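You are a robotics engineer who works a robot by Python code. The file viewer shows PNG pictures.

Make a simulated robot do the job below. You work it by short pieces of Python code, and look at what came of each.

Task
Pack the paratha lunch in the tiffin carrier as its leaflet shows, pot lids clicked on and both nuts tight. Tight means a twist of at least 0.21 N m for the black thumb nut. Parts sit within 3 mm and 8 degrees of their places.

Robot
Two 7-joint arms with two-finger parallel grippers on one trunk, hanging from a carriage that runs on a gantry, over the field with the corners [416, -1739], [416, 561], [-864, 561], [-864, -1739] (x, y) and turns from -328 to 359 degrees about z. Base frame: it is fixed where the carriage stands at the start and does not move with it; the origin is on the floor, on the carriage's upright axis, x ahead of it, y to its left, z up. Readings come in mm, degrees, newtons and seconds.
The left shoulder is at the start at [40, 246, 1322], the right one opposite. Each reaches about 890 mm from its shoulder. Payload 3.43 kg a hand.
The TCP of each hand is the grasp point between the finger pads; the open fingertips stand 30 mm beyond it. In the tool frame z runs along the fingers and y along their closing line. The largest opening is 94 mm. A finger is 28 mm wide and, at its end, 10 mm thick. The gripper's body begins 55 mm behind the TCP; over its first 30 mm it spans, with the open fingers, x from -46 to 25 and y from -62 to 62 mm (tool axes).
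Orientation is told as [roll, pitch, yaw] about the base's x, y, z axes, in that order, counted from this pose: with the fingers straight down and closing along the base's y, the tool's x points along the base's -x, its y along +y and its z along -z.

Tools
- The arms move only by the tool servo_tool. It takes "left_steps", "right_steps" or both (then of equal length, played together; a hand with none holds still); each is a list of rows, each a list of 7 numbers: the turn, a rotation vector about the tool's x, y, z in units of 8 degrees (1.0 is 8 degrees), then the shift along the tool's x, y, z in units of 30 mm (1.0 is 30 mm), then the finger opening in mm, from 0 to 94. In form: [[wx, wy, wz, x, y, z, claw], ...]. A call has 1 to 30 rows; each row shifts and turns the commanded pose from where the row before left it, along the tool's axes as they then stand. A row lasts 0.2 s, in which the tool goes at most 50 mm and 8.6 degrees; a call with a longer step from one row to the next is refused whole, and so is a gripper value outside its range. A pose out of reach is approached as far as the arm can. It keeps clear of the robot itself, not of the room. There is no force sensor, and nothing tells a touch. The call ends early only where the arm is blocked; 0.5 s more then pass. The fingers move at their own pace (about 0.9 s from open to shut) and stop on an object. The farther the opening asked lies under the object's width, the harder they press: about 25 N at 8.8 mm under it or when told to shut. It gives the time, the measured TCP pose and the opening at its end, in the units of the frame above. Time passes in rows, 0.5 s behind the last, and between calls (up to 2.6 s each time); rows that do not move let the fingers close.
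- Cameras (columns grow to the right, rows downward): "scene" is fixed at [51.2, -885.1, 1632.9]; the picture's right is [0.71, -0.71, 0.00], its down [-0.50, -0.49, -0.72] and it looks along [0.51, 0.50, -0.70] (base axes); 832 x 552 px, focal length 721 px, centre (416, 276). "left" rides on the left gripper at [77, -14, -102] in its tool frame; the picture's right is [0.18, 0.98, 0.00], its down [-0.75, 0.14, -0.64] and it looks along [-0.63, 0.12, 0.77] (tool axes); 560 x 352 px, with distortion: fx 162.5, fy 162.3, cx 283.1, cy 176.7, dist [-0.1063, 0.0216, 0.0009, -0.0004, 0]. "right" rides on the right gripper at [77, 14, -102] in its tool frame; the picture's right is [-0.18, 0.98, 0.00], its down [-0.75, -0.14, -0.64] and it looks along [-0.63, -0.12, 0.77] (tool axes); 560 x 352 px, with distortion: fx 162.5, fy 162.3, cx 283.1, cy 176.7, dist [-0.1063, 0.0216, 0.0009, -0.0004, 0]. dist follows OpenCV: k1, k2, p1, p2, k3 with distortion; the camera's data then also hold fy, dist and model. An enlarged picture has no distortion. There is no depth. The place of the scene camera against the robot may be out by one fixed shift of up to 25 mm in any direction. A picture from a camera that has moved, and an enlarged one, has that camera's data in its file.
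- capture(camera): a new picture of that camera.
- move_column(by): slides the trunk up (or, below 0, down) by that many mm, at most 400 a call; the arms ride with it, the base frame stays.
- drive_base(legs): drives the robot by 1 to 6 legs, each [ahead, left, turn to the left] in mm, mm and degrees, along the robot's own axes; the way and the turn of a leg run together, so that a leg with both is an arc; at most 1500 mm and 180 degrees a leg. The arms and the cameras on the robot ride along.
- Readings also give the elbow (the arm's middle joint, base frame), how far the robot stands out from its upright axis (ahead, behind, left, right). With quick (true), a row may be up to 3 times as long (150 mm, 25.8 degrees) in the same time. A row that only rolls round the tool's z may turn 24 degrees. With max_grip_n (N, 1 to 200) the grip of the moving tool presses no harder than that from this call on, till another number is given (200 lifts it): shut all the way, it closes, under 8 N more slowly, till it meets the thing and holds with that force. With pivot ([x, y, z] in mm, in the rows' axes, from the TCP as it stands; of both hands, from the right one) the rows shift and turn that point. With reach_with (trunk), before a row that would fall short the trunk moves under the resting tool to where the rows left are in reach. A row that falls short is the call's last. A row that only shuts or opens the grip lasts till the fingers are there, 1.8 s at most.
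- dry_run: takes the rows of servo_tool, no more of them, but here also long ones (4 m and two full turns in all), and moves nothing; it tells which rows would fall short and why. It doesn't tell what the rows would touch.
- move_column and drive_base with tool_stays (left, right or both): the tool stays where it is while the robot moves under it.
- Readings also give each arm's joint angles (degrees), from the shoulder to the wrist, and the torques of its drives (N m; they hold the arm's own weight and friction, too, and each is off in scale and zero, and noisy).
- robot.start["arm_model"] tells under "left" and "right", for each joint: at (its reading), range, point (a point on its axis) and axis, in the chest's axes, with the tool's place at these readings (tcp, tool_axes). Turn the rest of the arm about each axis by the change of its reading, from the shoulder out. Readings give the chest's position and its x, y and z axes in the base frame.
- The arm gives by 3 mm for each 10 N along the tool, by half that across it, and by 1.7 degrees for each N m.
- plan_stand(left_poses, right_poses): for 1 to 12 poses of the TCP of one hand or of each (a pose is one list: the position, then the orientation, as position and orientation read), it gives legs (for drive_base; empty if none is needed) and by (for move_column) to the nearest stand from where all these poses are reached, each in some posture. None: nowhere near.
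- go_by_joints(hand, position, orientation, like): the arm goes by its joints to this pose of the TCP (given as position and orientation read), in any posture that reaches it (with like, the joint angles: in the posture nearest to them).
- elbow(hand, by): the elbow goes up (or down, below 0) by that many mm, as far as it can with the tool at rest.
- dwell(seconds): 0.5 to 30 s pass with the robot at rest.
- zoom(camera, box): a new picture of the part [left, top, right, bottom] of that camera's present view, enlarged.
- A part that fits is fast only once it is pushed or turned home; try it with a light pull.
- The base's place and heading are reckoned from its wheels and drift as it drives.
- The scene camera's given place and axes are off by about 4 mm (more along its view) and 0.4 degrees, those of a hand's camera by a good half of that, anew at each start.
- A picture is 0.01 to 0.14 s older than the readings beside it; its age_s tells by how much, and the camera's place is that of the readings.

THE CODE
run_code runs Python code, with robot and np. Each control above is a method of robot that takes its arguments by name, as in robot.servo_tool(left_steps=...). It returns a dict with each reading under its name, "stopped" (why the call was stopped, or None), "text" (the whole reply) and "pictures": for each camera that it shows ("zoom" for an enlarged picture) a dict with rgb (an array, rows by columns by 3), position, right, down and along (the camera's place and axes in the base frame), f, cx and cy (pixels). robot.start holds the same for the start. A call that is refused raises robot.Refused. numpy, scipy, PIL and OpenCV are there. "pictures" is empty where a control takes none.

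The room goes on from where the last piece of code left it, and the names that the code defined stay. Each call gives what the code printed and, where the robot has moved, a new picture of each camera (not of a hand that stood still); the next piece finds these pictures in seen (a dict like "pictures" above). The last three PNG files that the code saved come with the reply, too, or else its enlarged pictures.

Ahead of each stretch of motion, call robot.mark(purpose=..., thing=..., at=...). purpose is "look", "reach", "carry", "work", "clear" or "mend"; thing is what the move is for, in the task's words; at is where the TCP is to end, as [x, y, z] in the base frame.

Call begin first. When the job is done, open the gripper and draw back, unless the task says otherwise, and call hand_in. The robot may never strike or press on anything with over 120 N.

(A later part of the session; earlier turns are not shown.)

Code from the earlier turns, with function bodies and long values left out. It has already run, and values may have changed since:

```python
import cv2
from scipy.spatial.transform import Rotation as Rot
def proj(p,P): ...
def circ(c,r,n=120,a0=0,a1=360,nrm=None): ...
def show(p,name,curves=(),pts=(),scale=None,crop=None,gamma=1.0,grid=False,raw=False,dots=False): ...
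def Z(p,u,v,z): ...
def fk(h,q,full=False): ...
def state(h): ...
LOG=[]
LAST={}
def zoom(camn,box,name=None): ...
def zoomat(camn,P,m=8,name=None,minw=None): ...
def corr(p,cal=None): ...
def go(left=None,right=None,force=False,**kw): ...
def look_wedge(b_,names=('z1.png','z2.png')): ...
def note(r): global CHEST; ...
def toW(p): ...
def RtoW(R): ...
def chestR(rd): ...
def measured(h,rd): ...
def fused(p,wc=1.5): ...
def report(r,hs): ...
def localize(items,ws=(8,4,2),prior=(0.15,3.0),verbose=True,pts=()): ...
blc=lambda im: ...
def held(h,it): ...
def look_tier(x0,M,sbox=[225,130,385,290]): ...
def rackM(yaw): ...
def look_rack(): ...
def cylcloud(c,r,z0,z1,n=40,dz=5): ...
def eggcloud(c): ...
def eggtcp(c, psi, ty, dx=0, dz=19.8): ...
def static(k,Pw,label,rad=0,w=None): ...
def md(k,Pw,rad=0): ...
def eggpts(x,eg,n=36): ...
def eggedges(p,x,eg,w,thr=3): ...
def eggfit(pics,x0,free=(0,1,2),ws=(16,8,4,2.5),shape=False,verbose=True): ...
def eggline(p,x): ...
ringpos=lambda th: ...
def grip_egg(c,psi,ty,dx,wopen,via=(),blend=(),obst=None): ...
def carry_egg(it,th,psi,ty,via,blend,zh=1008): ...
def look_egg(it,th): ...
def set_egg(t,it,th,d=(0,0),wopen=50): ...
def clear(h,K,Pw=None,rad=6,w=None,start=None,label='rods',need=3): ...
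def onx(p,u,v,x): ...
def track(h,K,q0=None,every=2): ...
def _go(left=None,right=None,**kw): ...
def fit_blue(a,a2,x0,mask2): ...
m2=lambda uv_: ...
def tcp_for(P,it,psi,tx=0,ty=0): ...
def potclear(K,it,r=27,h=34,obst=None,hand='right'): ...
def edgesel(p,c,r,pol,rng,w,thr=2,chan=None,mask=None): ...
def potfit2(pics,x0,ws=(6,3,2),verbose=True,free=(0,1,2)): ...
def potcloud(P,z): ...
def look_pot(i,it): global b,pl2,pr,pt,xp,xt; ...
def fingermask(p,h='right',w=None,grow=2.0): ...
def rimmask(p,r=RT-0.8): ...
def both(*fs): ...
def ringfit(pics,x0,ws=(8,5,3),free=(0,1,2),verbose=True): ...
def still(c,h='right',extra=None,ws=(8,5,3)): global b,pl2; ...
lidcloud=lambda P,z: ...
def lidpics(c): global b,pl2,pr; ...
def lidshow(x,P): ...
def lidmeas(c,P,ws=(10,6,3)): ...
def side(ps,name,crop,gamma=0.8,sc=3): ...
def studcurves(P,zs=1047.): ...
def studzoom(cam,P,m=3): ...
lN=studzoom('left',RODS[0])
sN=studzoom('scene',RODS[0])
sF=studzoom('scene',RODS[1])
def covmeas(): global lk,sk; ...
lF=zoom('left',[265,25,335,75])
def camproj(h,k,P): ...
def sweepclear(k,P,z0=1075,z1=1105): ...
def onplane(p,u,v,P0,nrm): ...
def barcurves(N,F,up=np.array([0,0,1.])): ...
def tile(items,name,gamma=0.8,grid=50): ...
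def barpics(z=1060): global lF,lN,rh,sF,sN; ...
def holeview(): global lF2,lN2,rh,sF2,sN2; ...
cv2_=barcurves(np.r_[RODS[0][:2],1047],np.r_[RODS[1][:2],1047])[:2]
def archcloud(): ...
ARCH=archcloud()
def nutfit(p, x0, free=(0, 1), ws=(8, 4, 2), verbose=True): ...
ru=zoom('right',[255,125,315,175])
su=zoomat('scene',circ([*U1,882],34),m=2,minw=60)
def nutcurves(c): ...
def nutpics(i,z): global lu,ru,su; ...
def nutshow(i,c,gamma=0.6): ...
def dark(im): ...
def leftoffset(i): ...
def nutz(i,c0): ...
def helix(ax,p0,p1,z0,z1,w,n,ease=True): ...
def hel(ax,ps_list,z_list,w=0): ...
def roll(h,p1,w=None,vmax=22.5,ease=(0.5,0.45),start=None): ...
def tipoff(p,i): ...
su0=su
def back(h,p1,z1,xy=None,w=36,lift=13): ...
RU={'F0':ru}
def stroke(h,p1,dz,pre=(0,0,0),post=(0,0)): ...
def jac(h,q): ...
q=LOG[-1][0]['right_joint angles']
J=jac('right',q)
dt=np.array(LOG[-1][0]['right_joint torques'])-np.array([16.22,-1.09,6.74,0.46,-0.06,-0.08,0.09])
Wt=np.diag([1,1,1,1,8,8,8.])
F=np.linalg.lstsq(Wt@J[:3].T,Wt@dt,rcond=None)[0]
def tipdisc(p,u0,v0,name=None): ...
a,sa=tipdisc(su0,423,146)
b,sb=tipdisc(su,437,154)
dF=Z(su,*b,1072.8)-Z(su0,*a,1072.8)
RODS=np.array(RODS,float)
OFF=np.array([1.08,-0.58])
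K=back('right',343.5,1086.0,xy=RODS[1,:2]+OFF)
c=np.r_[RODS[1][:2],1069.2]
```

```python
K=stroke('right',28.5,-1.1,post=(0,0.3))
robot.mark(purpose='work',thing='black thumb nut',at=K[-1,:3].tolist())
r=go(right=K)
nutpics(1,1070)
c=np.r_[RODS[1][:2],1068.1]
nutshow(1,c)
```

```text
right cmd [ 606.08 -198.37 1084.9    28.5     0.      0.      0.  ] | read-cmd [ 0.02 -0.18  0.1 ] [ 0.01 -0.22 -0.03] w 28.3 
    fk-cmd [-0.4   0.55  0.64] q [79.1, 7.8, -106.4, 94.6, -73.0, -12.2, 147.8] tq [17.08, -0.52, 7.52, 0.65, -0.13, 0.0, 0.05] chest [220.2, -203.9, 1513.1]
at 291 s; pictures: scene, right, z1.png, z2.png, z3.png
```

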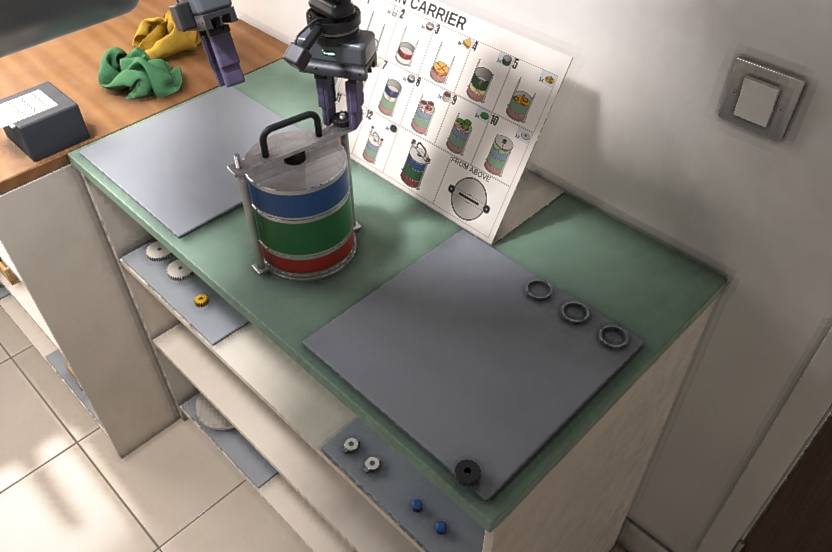

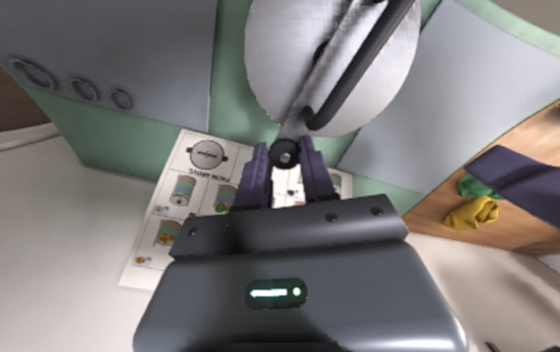

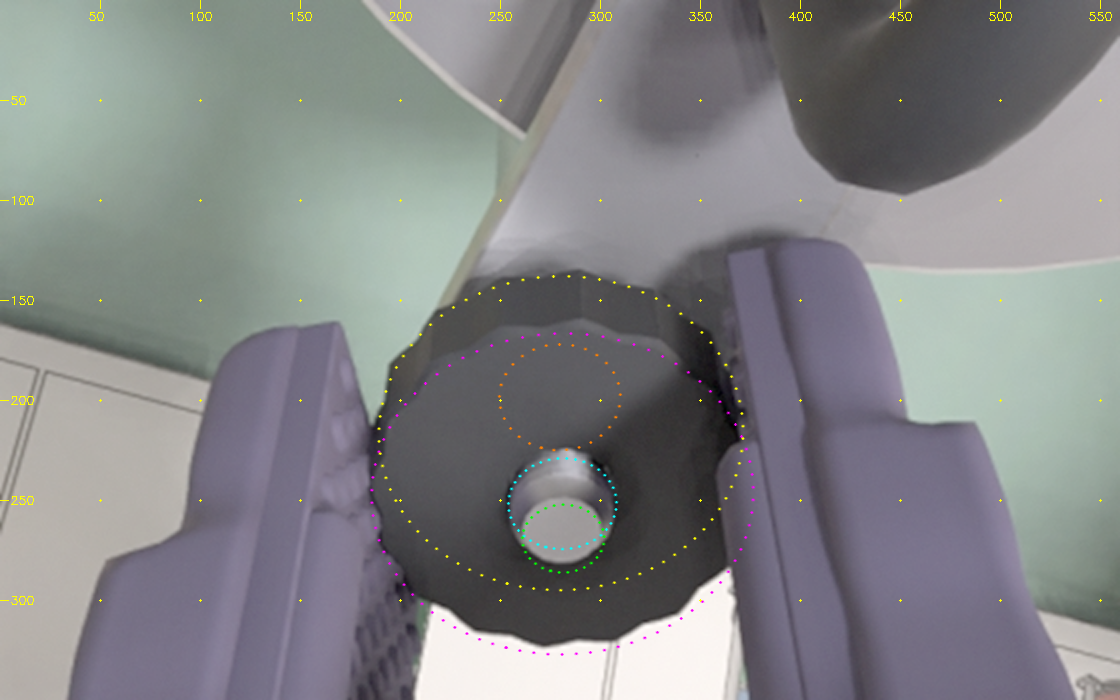

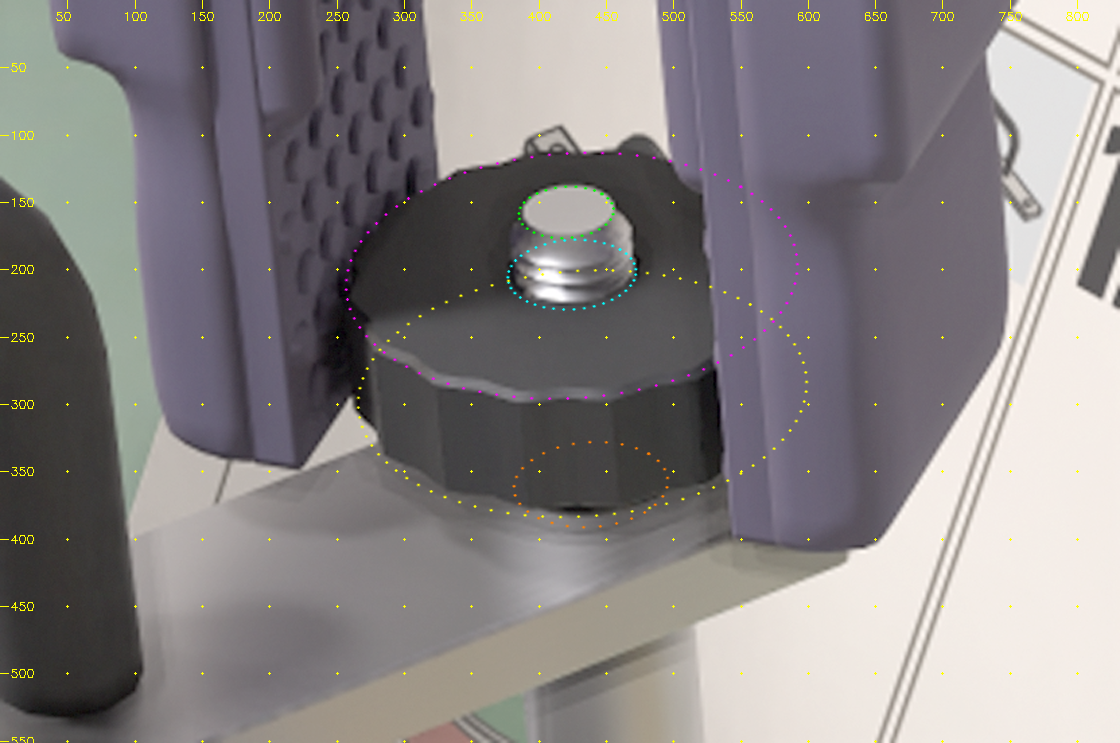

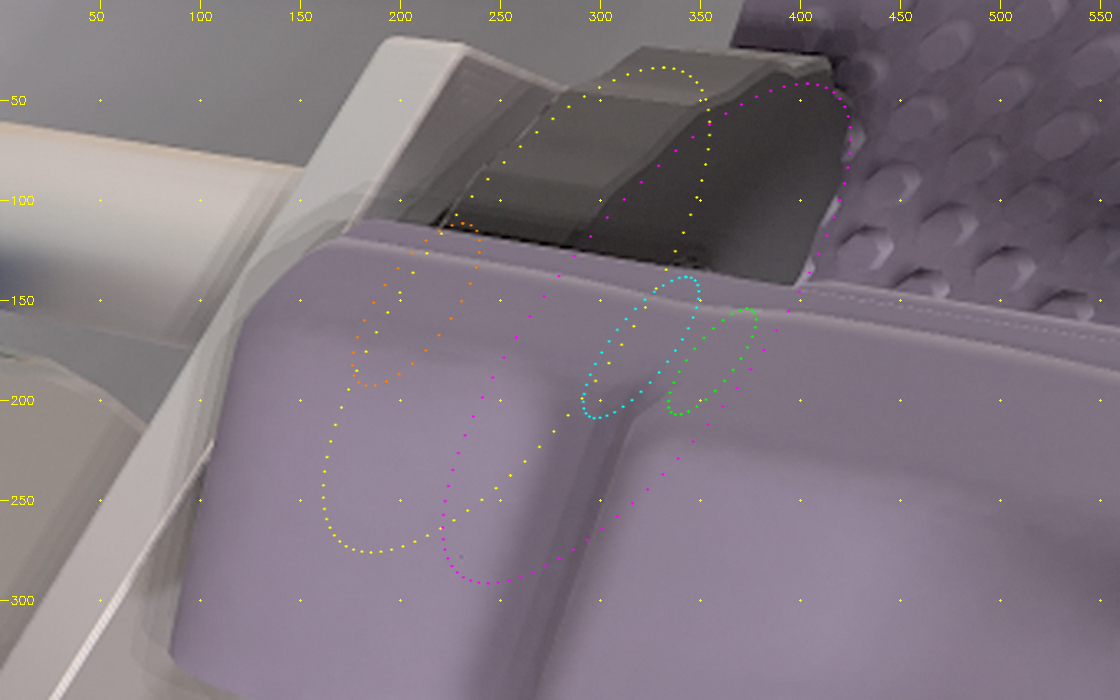

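```python
K=back('right',343.5,1085.4,xy=RODS[1,:2]+OFF+[-0.1,0.3])
clear('right',K,ARCH+[0,-1.5,0],5,label='arch',need=2)
robot.mark(purpose='work',thing='black thumb nut',at=K[-1,:3].tolist())
r=go(right=K)
ru=zoom('right',[255,115,315,175]);c=np.r_[RODS[1][:2],1068.2]
show(ru,'z1.png',nutcurves(c)+[circ(RODS[1],3.1,30)],dots=True,grid=50,gamma=0.6)
```

```text
clearance to arch [('tip', (3.9, 3)), ('finger', (6.5, 14)), ('slide', (47.0, 0))]
right cmd [ 605.98 -198.37 1085.4   343.5     0.      0.     36.  ] | read-cmd [-0.08 -0.38  0.1 ] [ 0.16 -0.15 -0.13] w 35.5 
    fk-cmd [-0.65 -0.21  0.03] q [101.2, -5.6, -135.6, 99.3, -42.3, 4.1, -151.4] tq [16.9, 1.45, 5.08, -1.3, 0.05, 0.16, -0.08] chest [219.6, -204.0, 1516.9]
at 295 s; pictures: scene, right, z1.png
```

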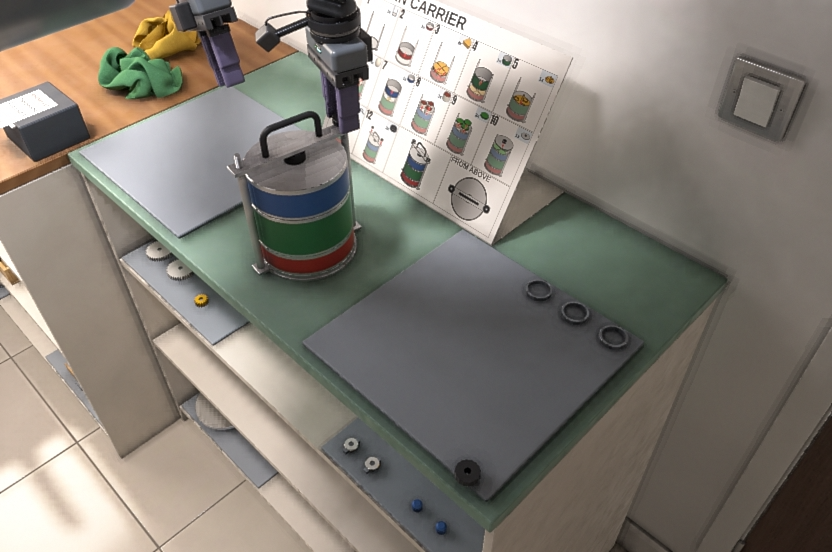

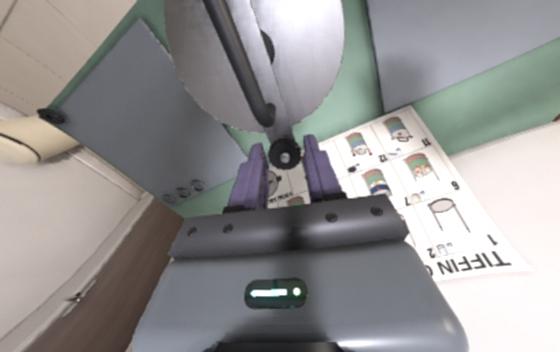

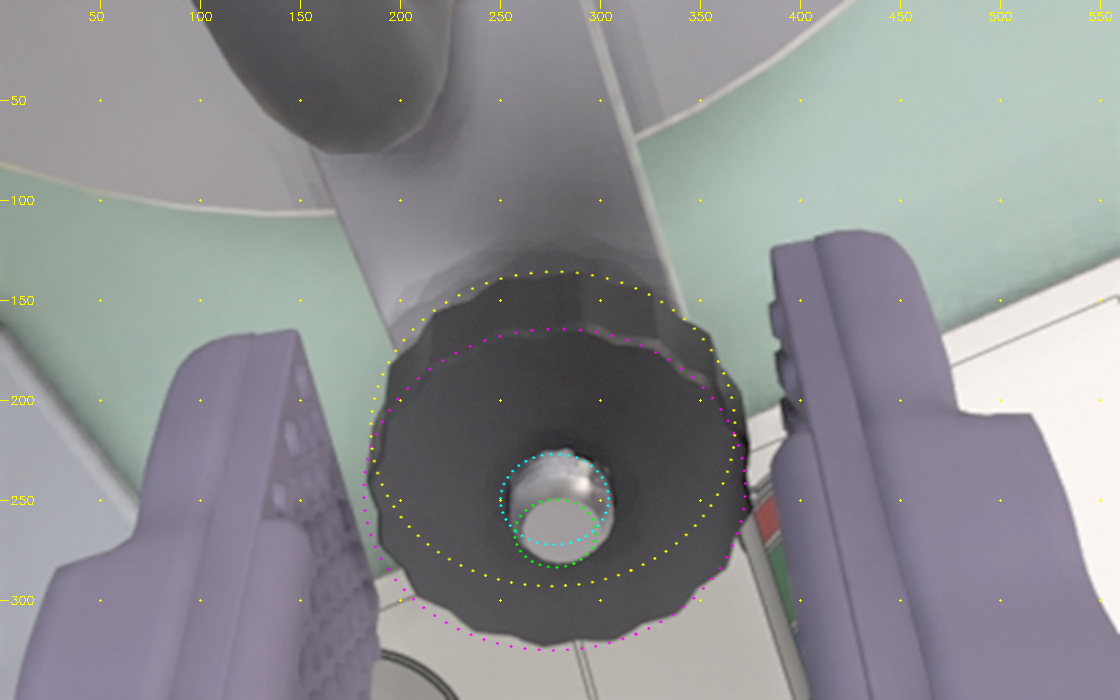

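```python
K=stroke('right',28.5,-1.0)
robot.mark(purpose='work',thing='black thumb nut',at=K[-1,:3].tolist())
r=go(right=K)
nutpics(1,1070)
c=np.r_[RODS[1][:2],1067.1]
nutshow(1,c)
```

```text
right cmd [ 605.98 -198.37 1084.4    28.5     0.      0.      0.  ] | read-cmd [-1.88 -0.78  2.3 ] [-0.36  0.03 -0.23] w 28.7 
    fk-cmd [-0.04 -1.37  0.9 ] q [78.7, 7.8, -106.3, 94.3, -73.3, -12.5, 147.9] tq [17.37, -1.82, 9.3, 0.1, 0.89, -0.43, 0.02] chest [220.7, -204.3, 1515.2]
at 300 s; pictures: scene, right, z1.png, z2.png, z3.png
```

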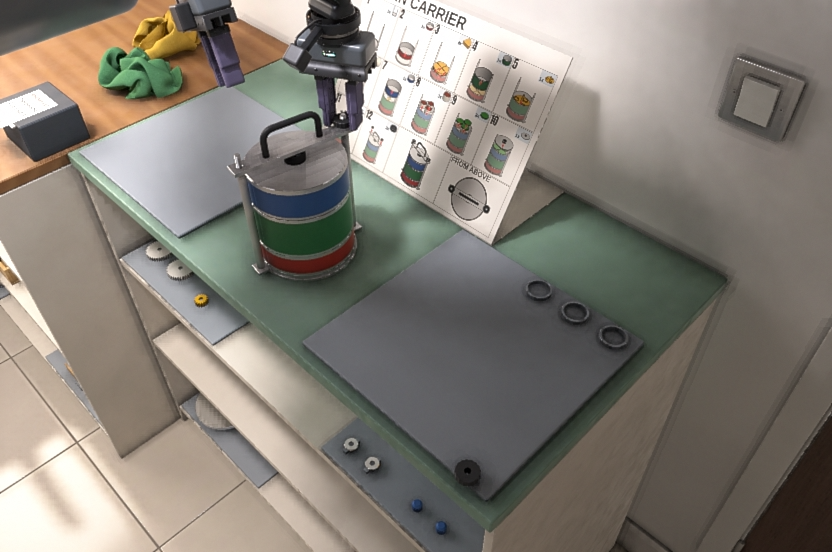

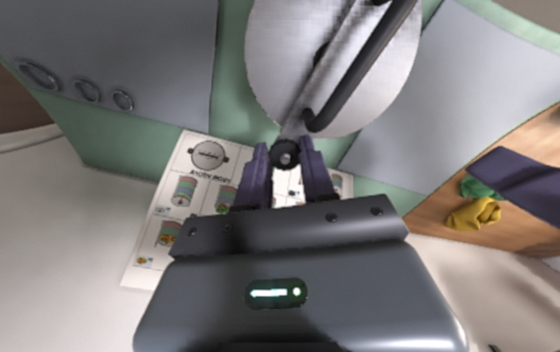

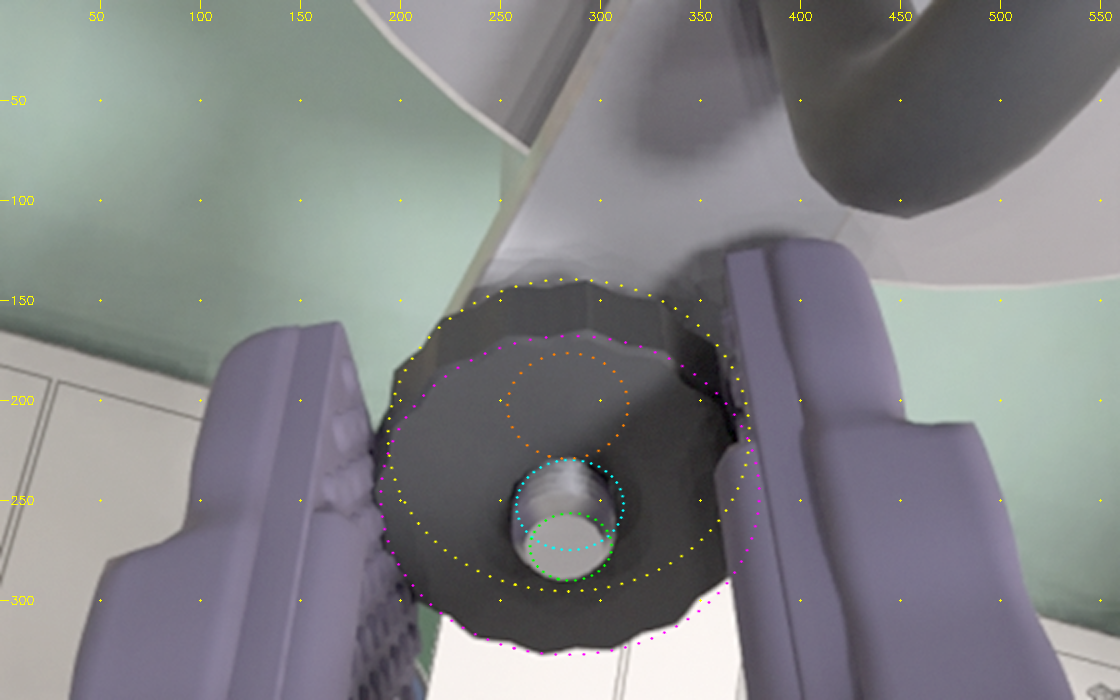

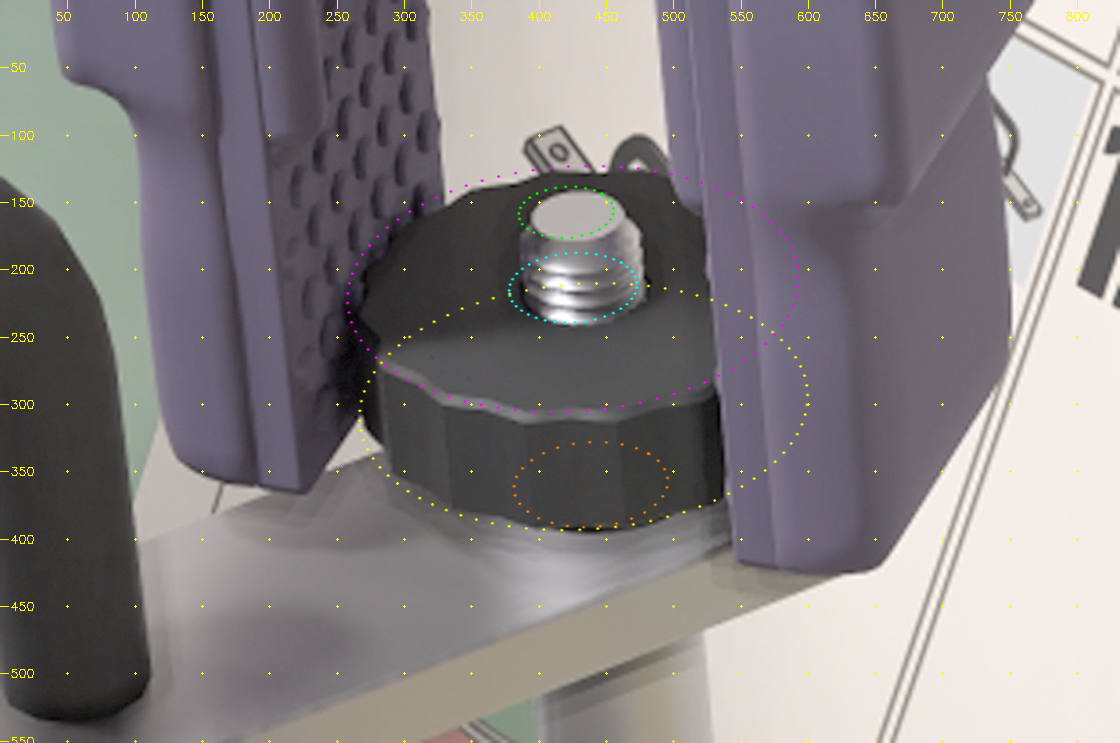

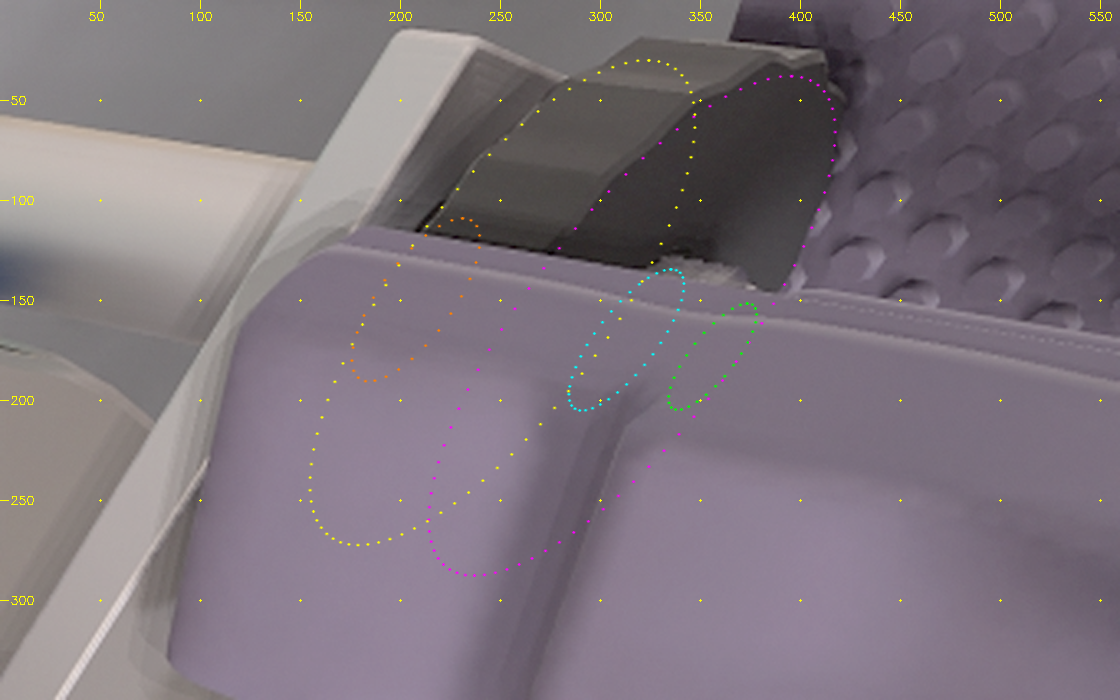

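```python
b,sb=tipdisc(su,429,160);P=Z(su,*b,1072.8)-[0.25,0.08,0];print(b,sb,P)
RODS[1,:2]=P[:2];su4=su
K=back('right',343.5,1085.0,xy=RODS[1,:2]+OFF+[0.1,0.2])
clear('right',K,ARCH+[0,-2.3,0],5,label='arch',need=2)
robot.mark(purpose='work',thing='black thumb nut',at=K[-1,:3].tolist())
r=go(right=K)
ru=zoom('right',[255,115,315,175]);c=np.r_[RODS[1][:2],1067.1]
show(ru,'z1.png',nutcurves(c)+[circ(RODS[1],3.1,30)],dots=True,grid=50,gamma=0.6)
lu=zoomat('left',np.vstack([circ([*RODS[1][:2],1066],15),circ([*RODS[1][:2],1050],15)]),m=1,minw=30)
show(lu,'z2.png',[circ([*RODS[1][:2],1052],r_,60) for r_ in (5.1,10)],dots=True,grid=50,gamma=0.5)
```

```text
[428.98 160.72] [ 398  145   63   33 1638] [ 604.91 -199.15 1072.8 ]
clearance to arch [('tip', (4.1, 3)), ('finger', (6.3, 6)), ('slide', (46.6, 0))]
right cmd [ 606.09 -199.53 1085.    343.5     0.      0.     36.  ] | read-cmd [-1.4  -0.01  2.1 ] [ 0.19 -0.06 -0.03] w 35.6 
    fk-cmd [-0.67 -0.01 -0.87] q [101.7, -5.7, -136.0, 99.7, -41.7, 4.4, -151.1] tq [16.74, 1.4, 5.01, -1.68, -0.02, 0.14, -0.06] chest [220.6, -203.9, 1514.5]
at 304 s; pictures: scene, right, z1.png, z2.png
```

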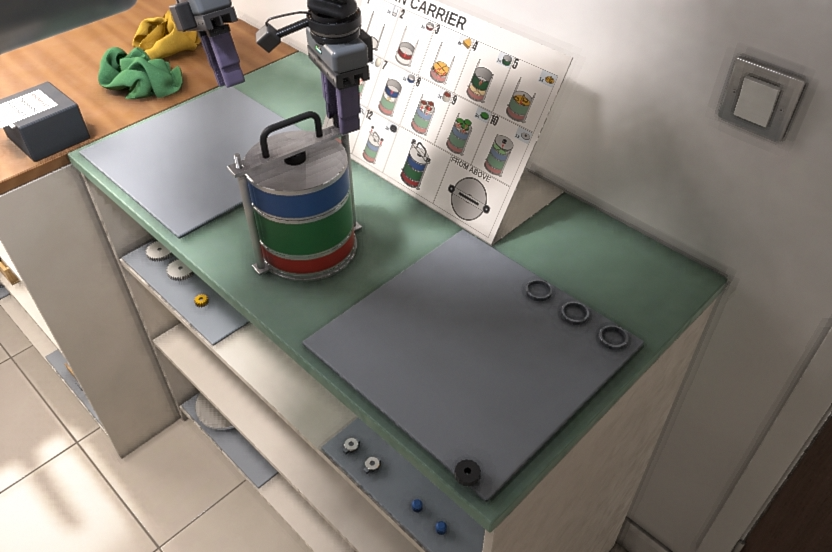

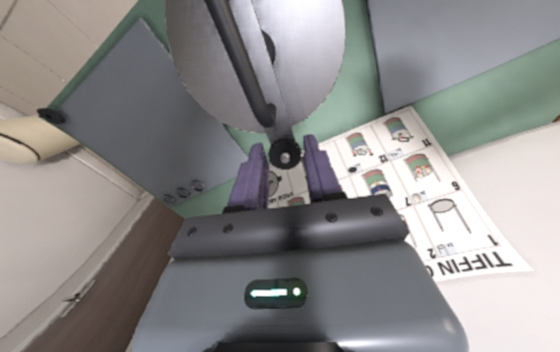

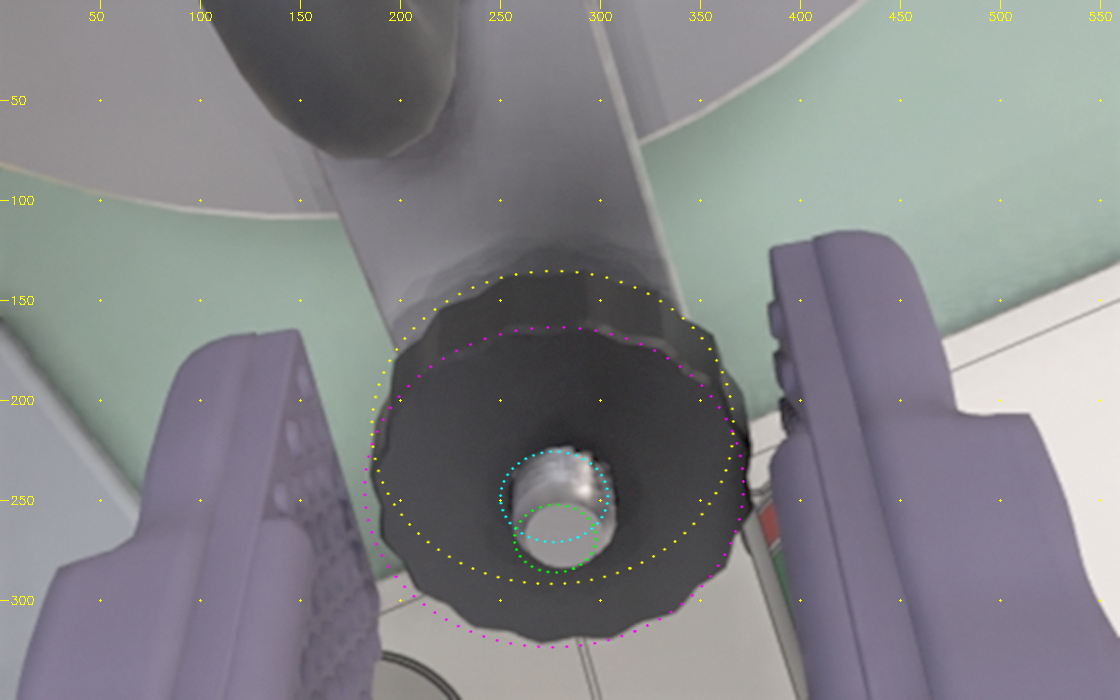

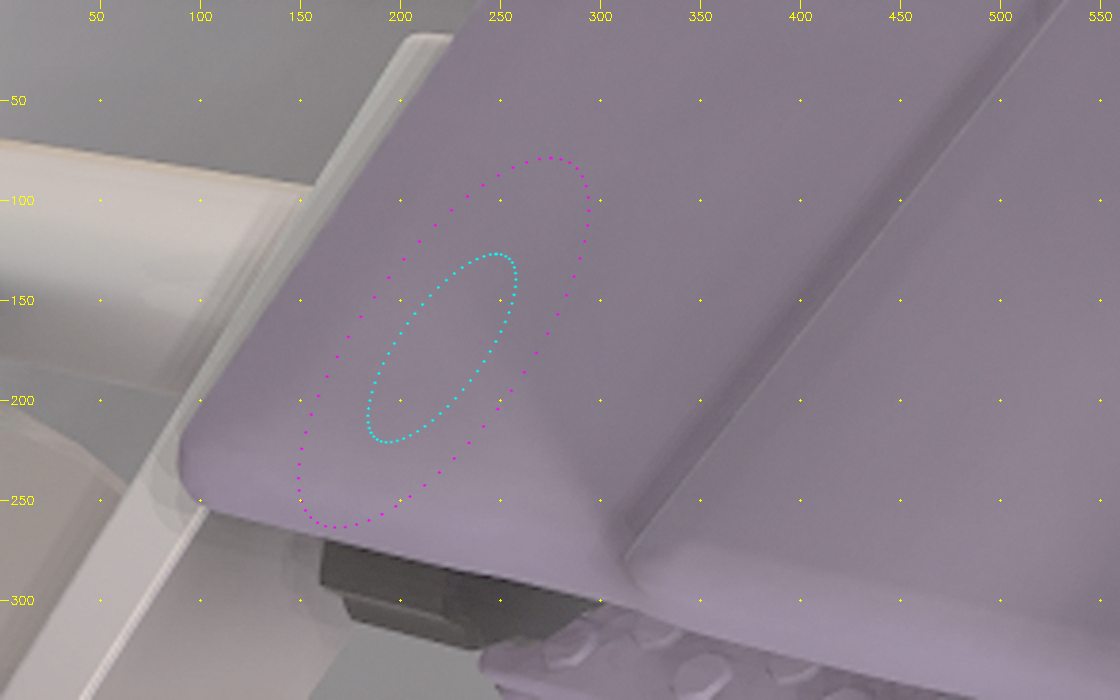

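```python
K=stroke('right',208.5,-0.4)
robot.mark(purpose='work',thing='black thumb nut',at=K[-1,:3].tolist())
r=go(right=K,max_grip_n=14)
nutpics(1,1068)
c=np.r_[RODS[1][:2],1066.65]
nutshow(1,c,gamma=0.5)
```

```text
right cmd [ 606.09 -199.53 1084.6   208.5     0.      0.      0.  ] | read-cmd [-1.4  -0.11  2.2 ] [-0.05  0.09 -0.23] w 28.9 
    fk-cmd [-0.97 -0.09  1.63] q [85.9, 5.5, -115.0, 96.4, -65.2, -6.8, -28.2] tq [17.3, 0.02, 7.1, 0.57, 0.08, 0.04, 0.07] chest [220.1, -204.1, 1513.8]
at 307 s; pictures: scene, right, z1.png, z2.png, z3.png
```

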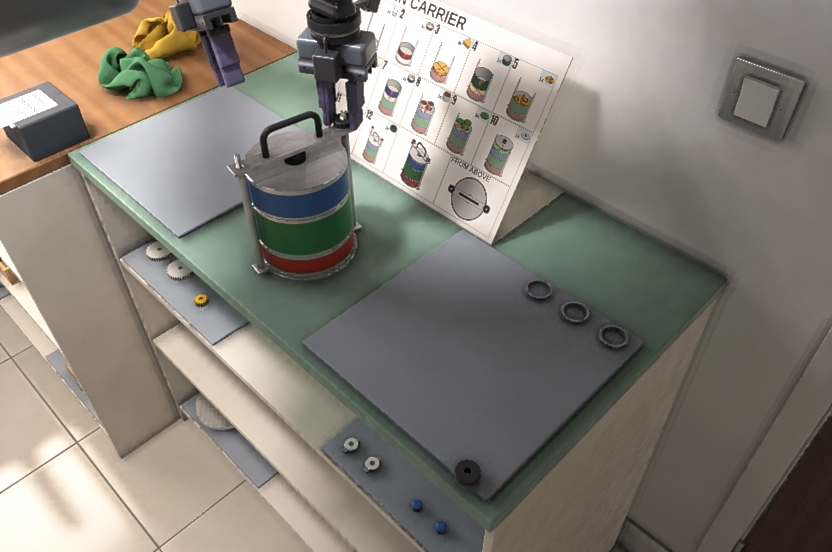

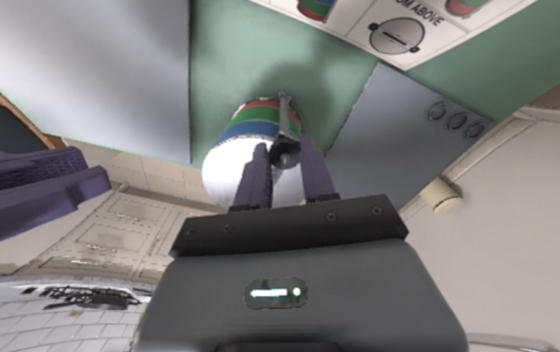

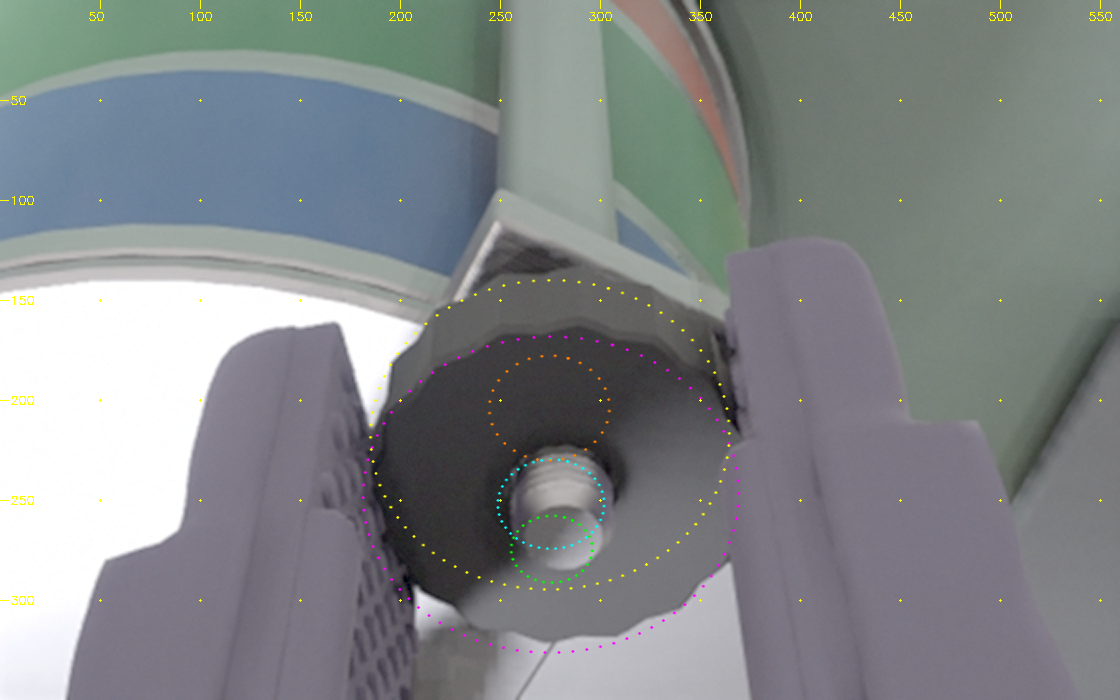

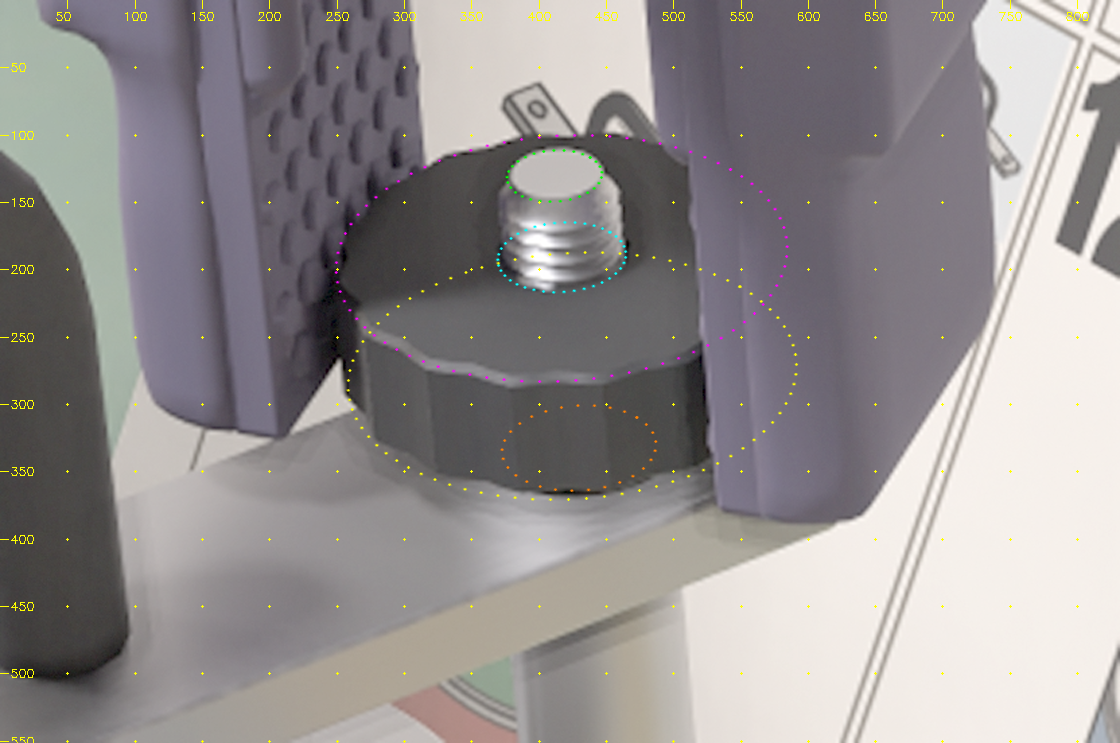

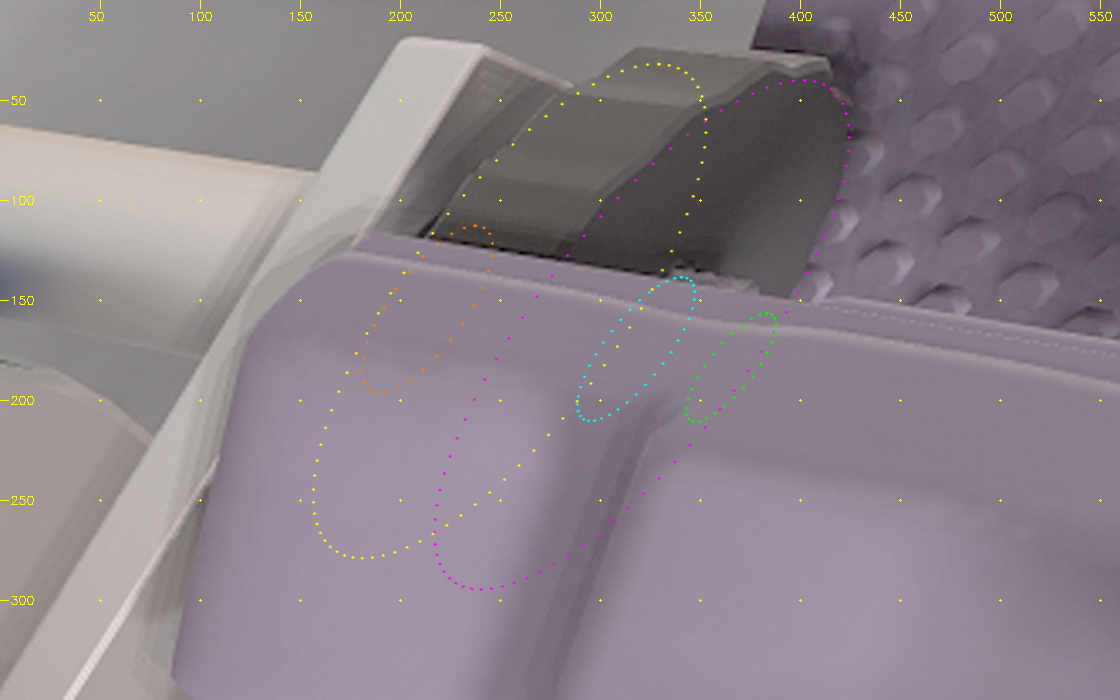

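```python
def tipN(i):
    """where the other stud's tip stands (scene picture), as a check that the carrier has not turned"""
    P=RODS[i];p=zoomat('scene',np.vstack([circ(P,14),circ(P-[0,0,14],14)]),m=1,minw=50);u=proj(corr(p),P)[0]
    try:
        b,sb=tipdisc(p,*u)
        return (Z(p,*b,P[2])-P)[:2] if 900<sb[4]<5000 else None
    except Exception as e: return None
def feel(h,pend,step,other,lim=0.15,dzs=0):
    while state(h)[3]>pend+0.01:
        s=state(h);p1=max(pend,s[3]-step);n=max(2,int(np.ceil((s[3]-p1)/16)))
        K=np.repeat(s[None],n,0);K[:,3]=np.linspace(s[3],p1,n+1)[1:]
        r=go(**{h:K},quiet=True);t=LAST[h+'_joint torques'];d=tipN(other)
        print('psi',p1,'t5-7',t[4:],'w',LAST[h+'_width'],'other stud',d)
        if t[6]>lim or d is None or np.hypot(*d)>2.5: return True
    return False
print(tipN(0))
print(feel('right',28.5,45,0))
nutpics(1,1068)
c=np.r_[RODS[1][:2],1066.05]
nutshow(1,c,gamma=0.5)
```

```text
[ 0.18 -0.31]
psi 163.5 t5-7 [0.06, -0.05, 0.06] w 28.9 other stud [ 0.18 -0.32]
psi 118.5 t5-7 [0.54, -0.29, 0.09] w 29.7 other stud [ 0.2 -0.3]
psi 73.5 t5-7 [-0.01, 0.01, 0.04] w 28.6 other stud [ 0.19 -0.3 ]
psi 28.5 t5-7 [0.14, 0.13, 0.03] w 29.2 other stud [ 0.21 -0.29]
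False
at 312 s; pictures: scene, right, z1.png, z2.png, z3.png
```

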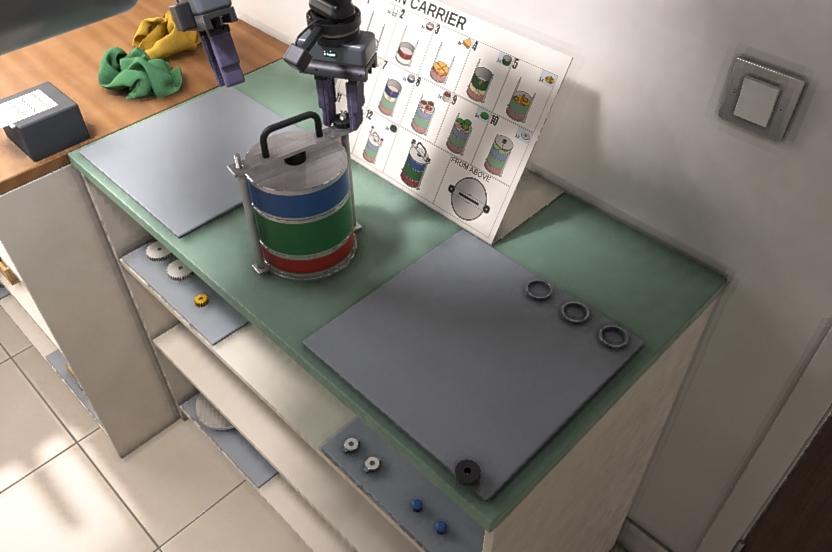

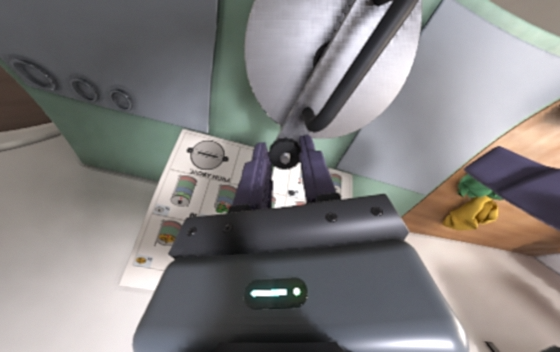

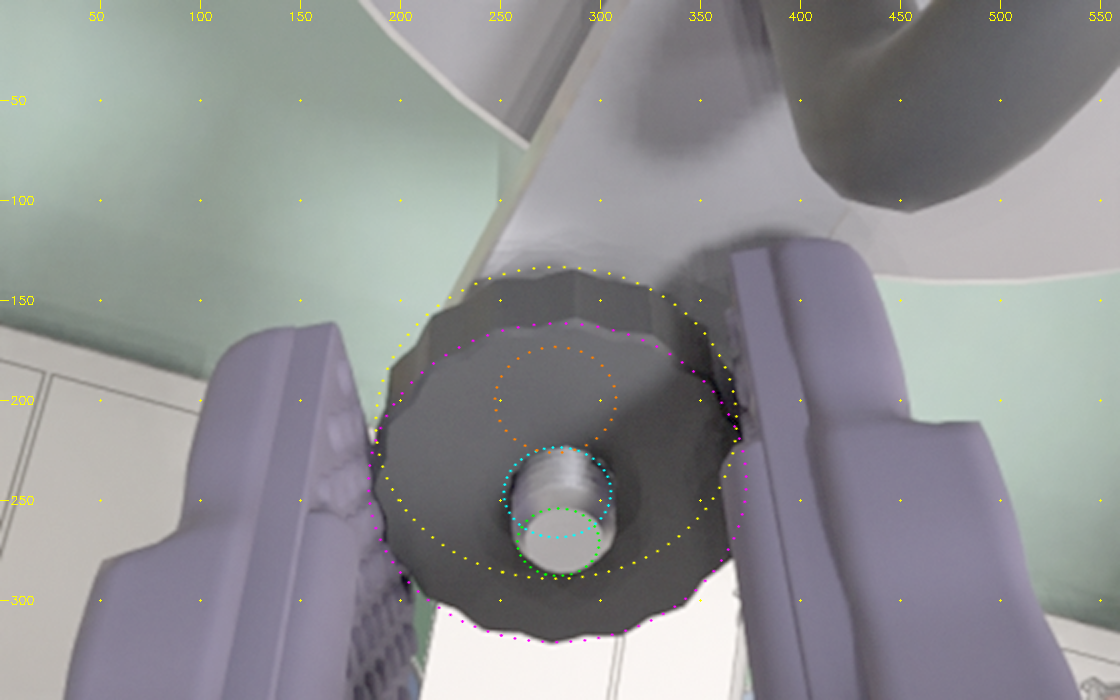

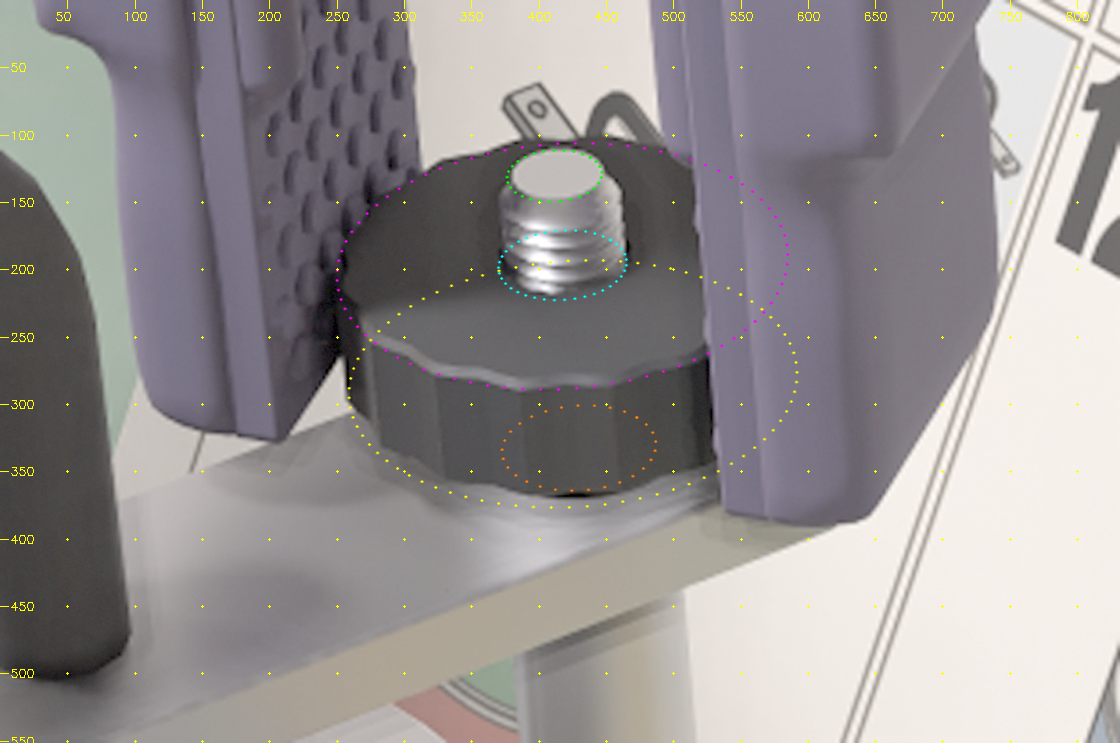

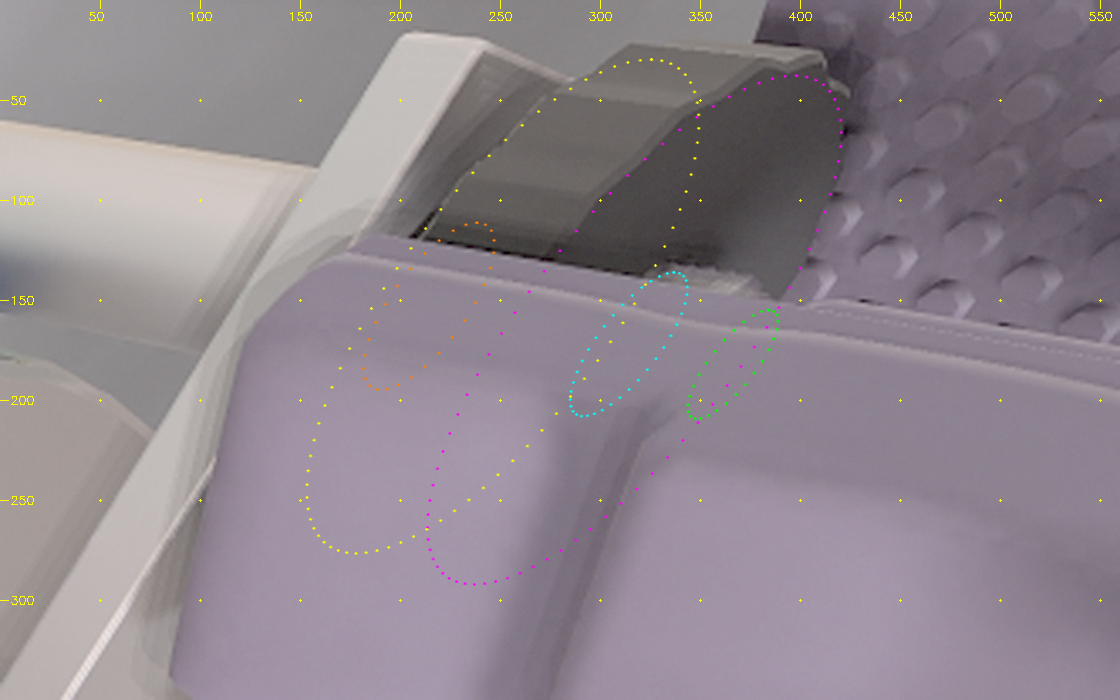

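```python
su5=su;ru5=ru
s=state('right');K=np.array([s,s,s,s]);K[2,3]-=3;K[3,3]-=7
robot.mark(purpose='work',thing='black thumb nut',at=K[-1,:3].tolist())
r=go(right=K,max_grip_n=200)
print(tipN(0))
nutpics(1,1068)
c=np.r_[RODS[1][:2],1066.3]
nutshow(1,c,gamma=0.5)
```

```text
right cmd [ 606.09 -199.53 1084.6    21.5     0.      0.      0.  ] | read-cmd [-1.6  -0.31  0.3 ] [-0.02 -0.22  0.07] w 28.8 
    fk-cmd [-0.9  -1.24 -0.01] q [78.2, 8.3, -105.7, 94.7, -73.6, -13.3, 154.3] tq [16.54, -0.25, 7.37, 1.31, -0.14, -0.05, 0.1] chest [220.1, -204.6, 1514.3]
[ 0.21 -0.29]
at 313 s; pictures: scene, right, z1.png, z2.png, z3.png
```

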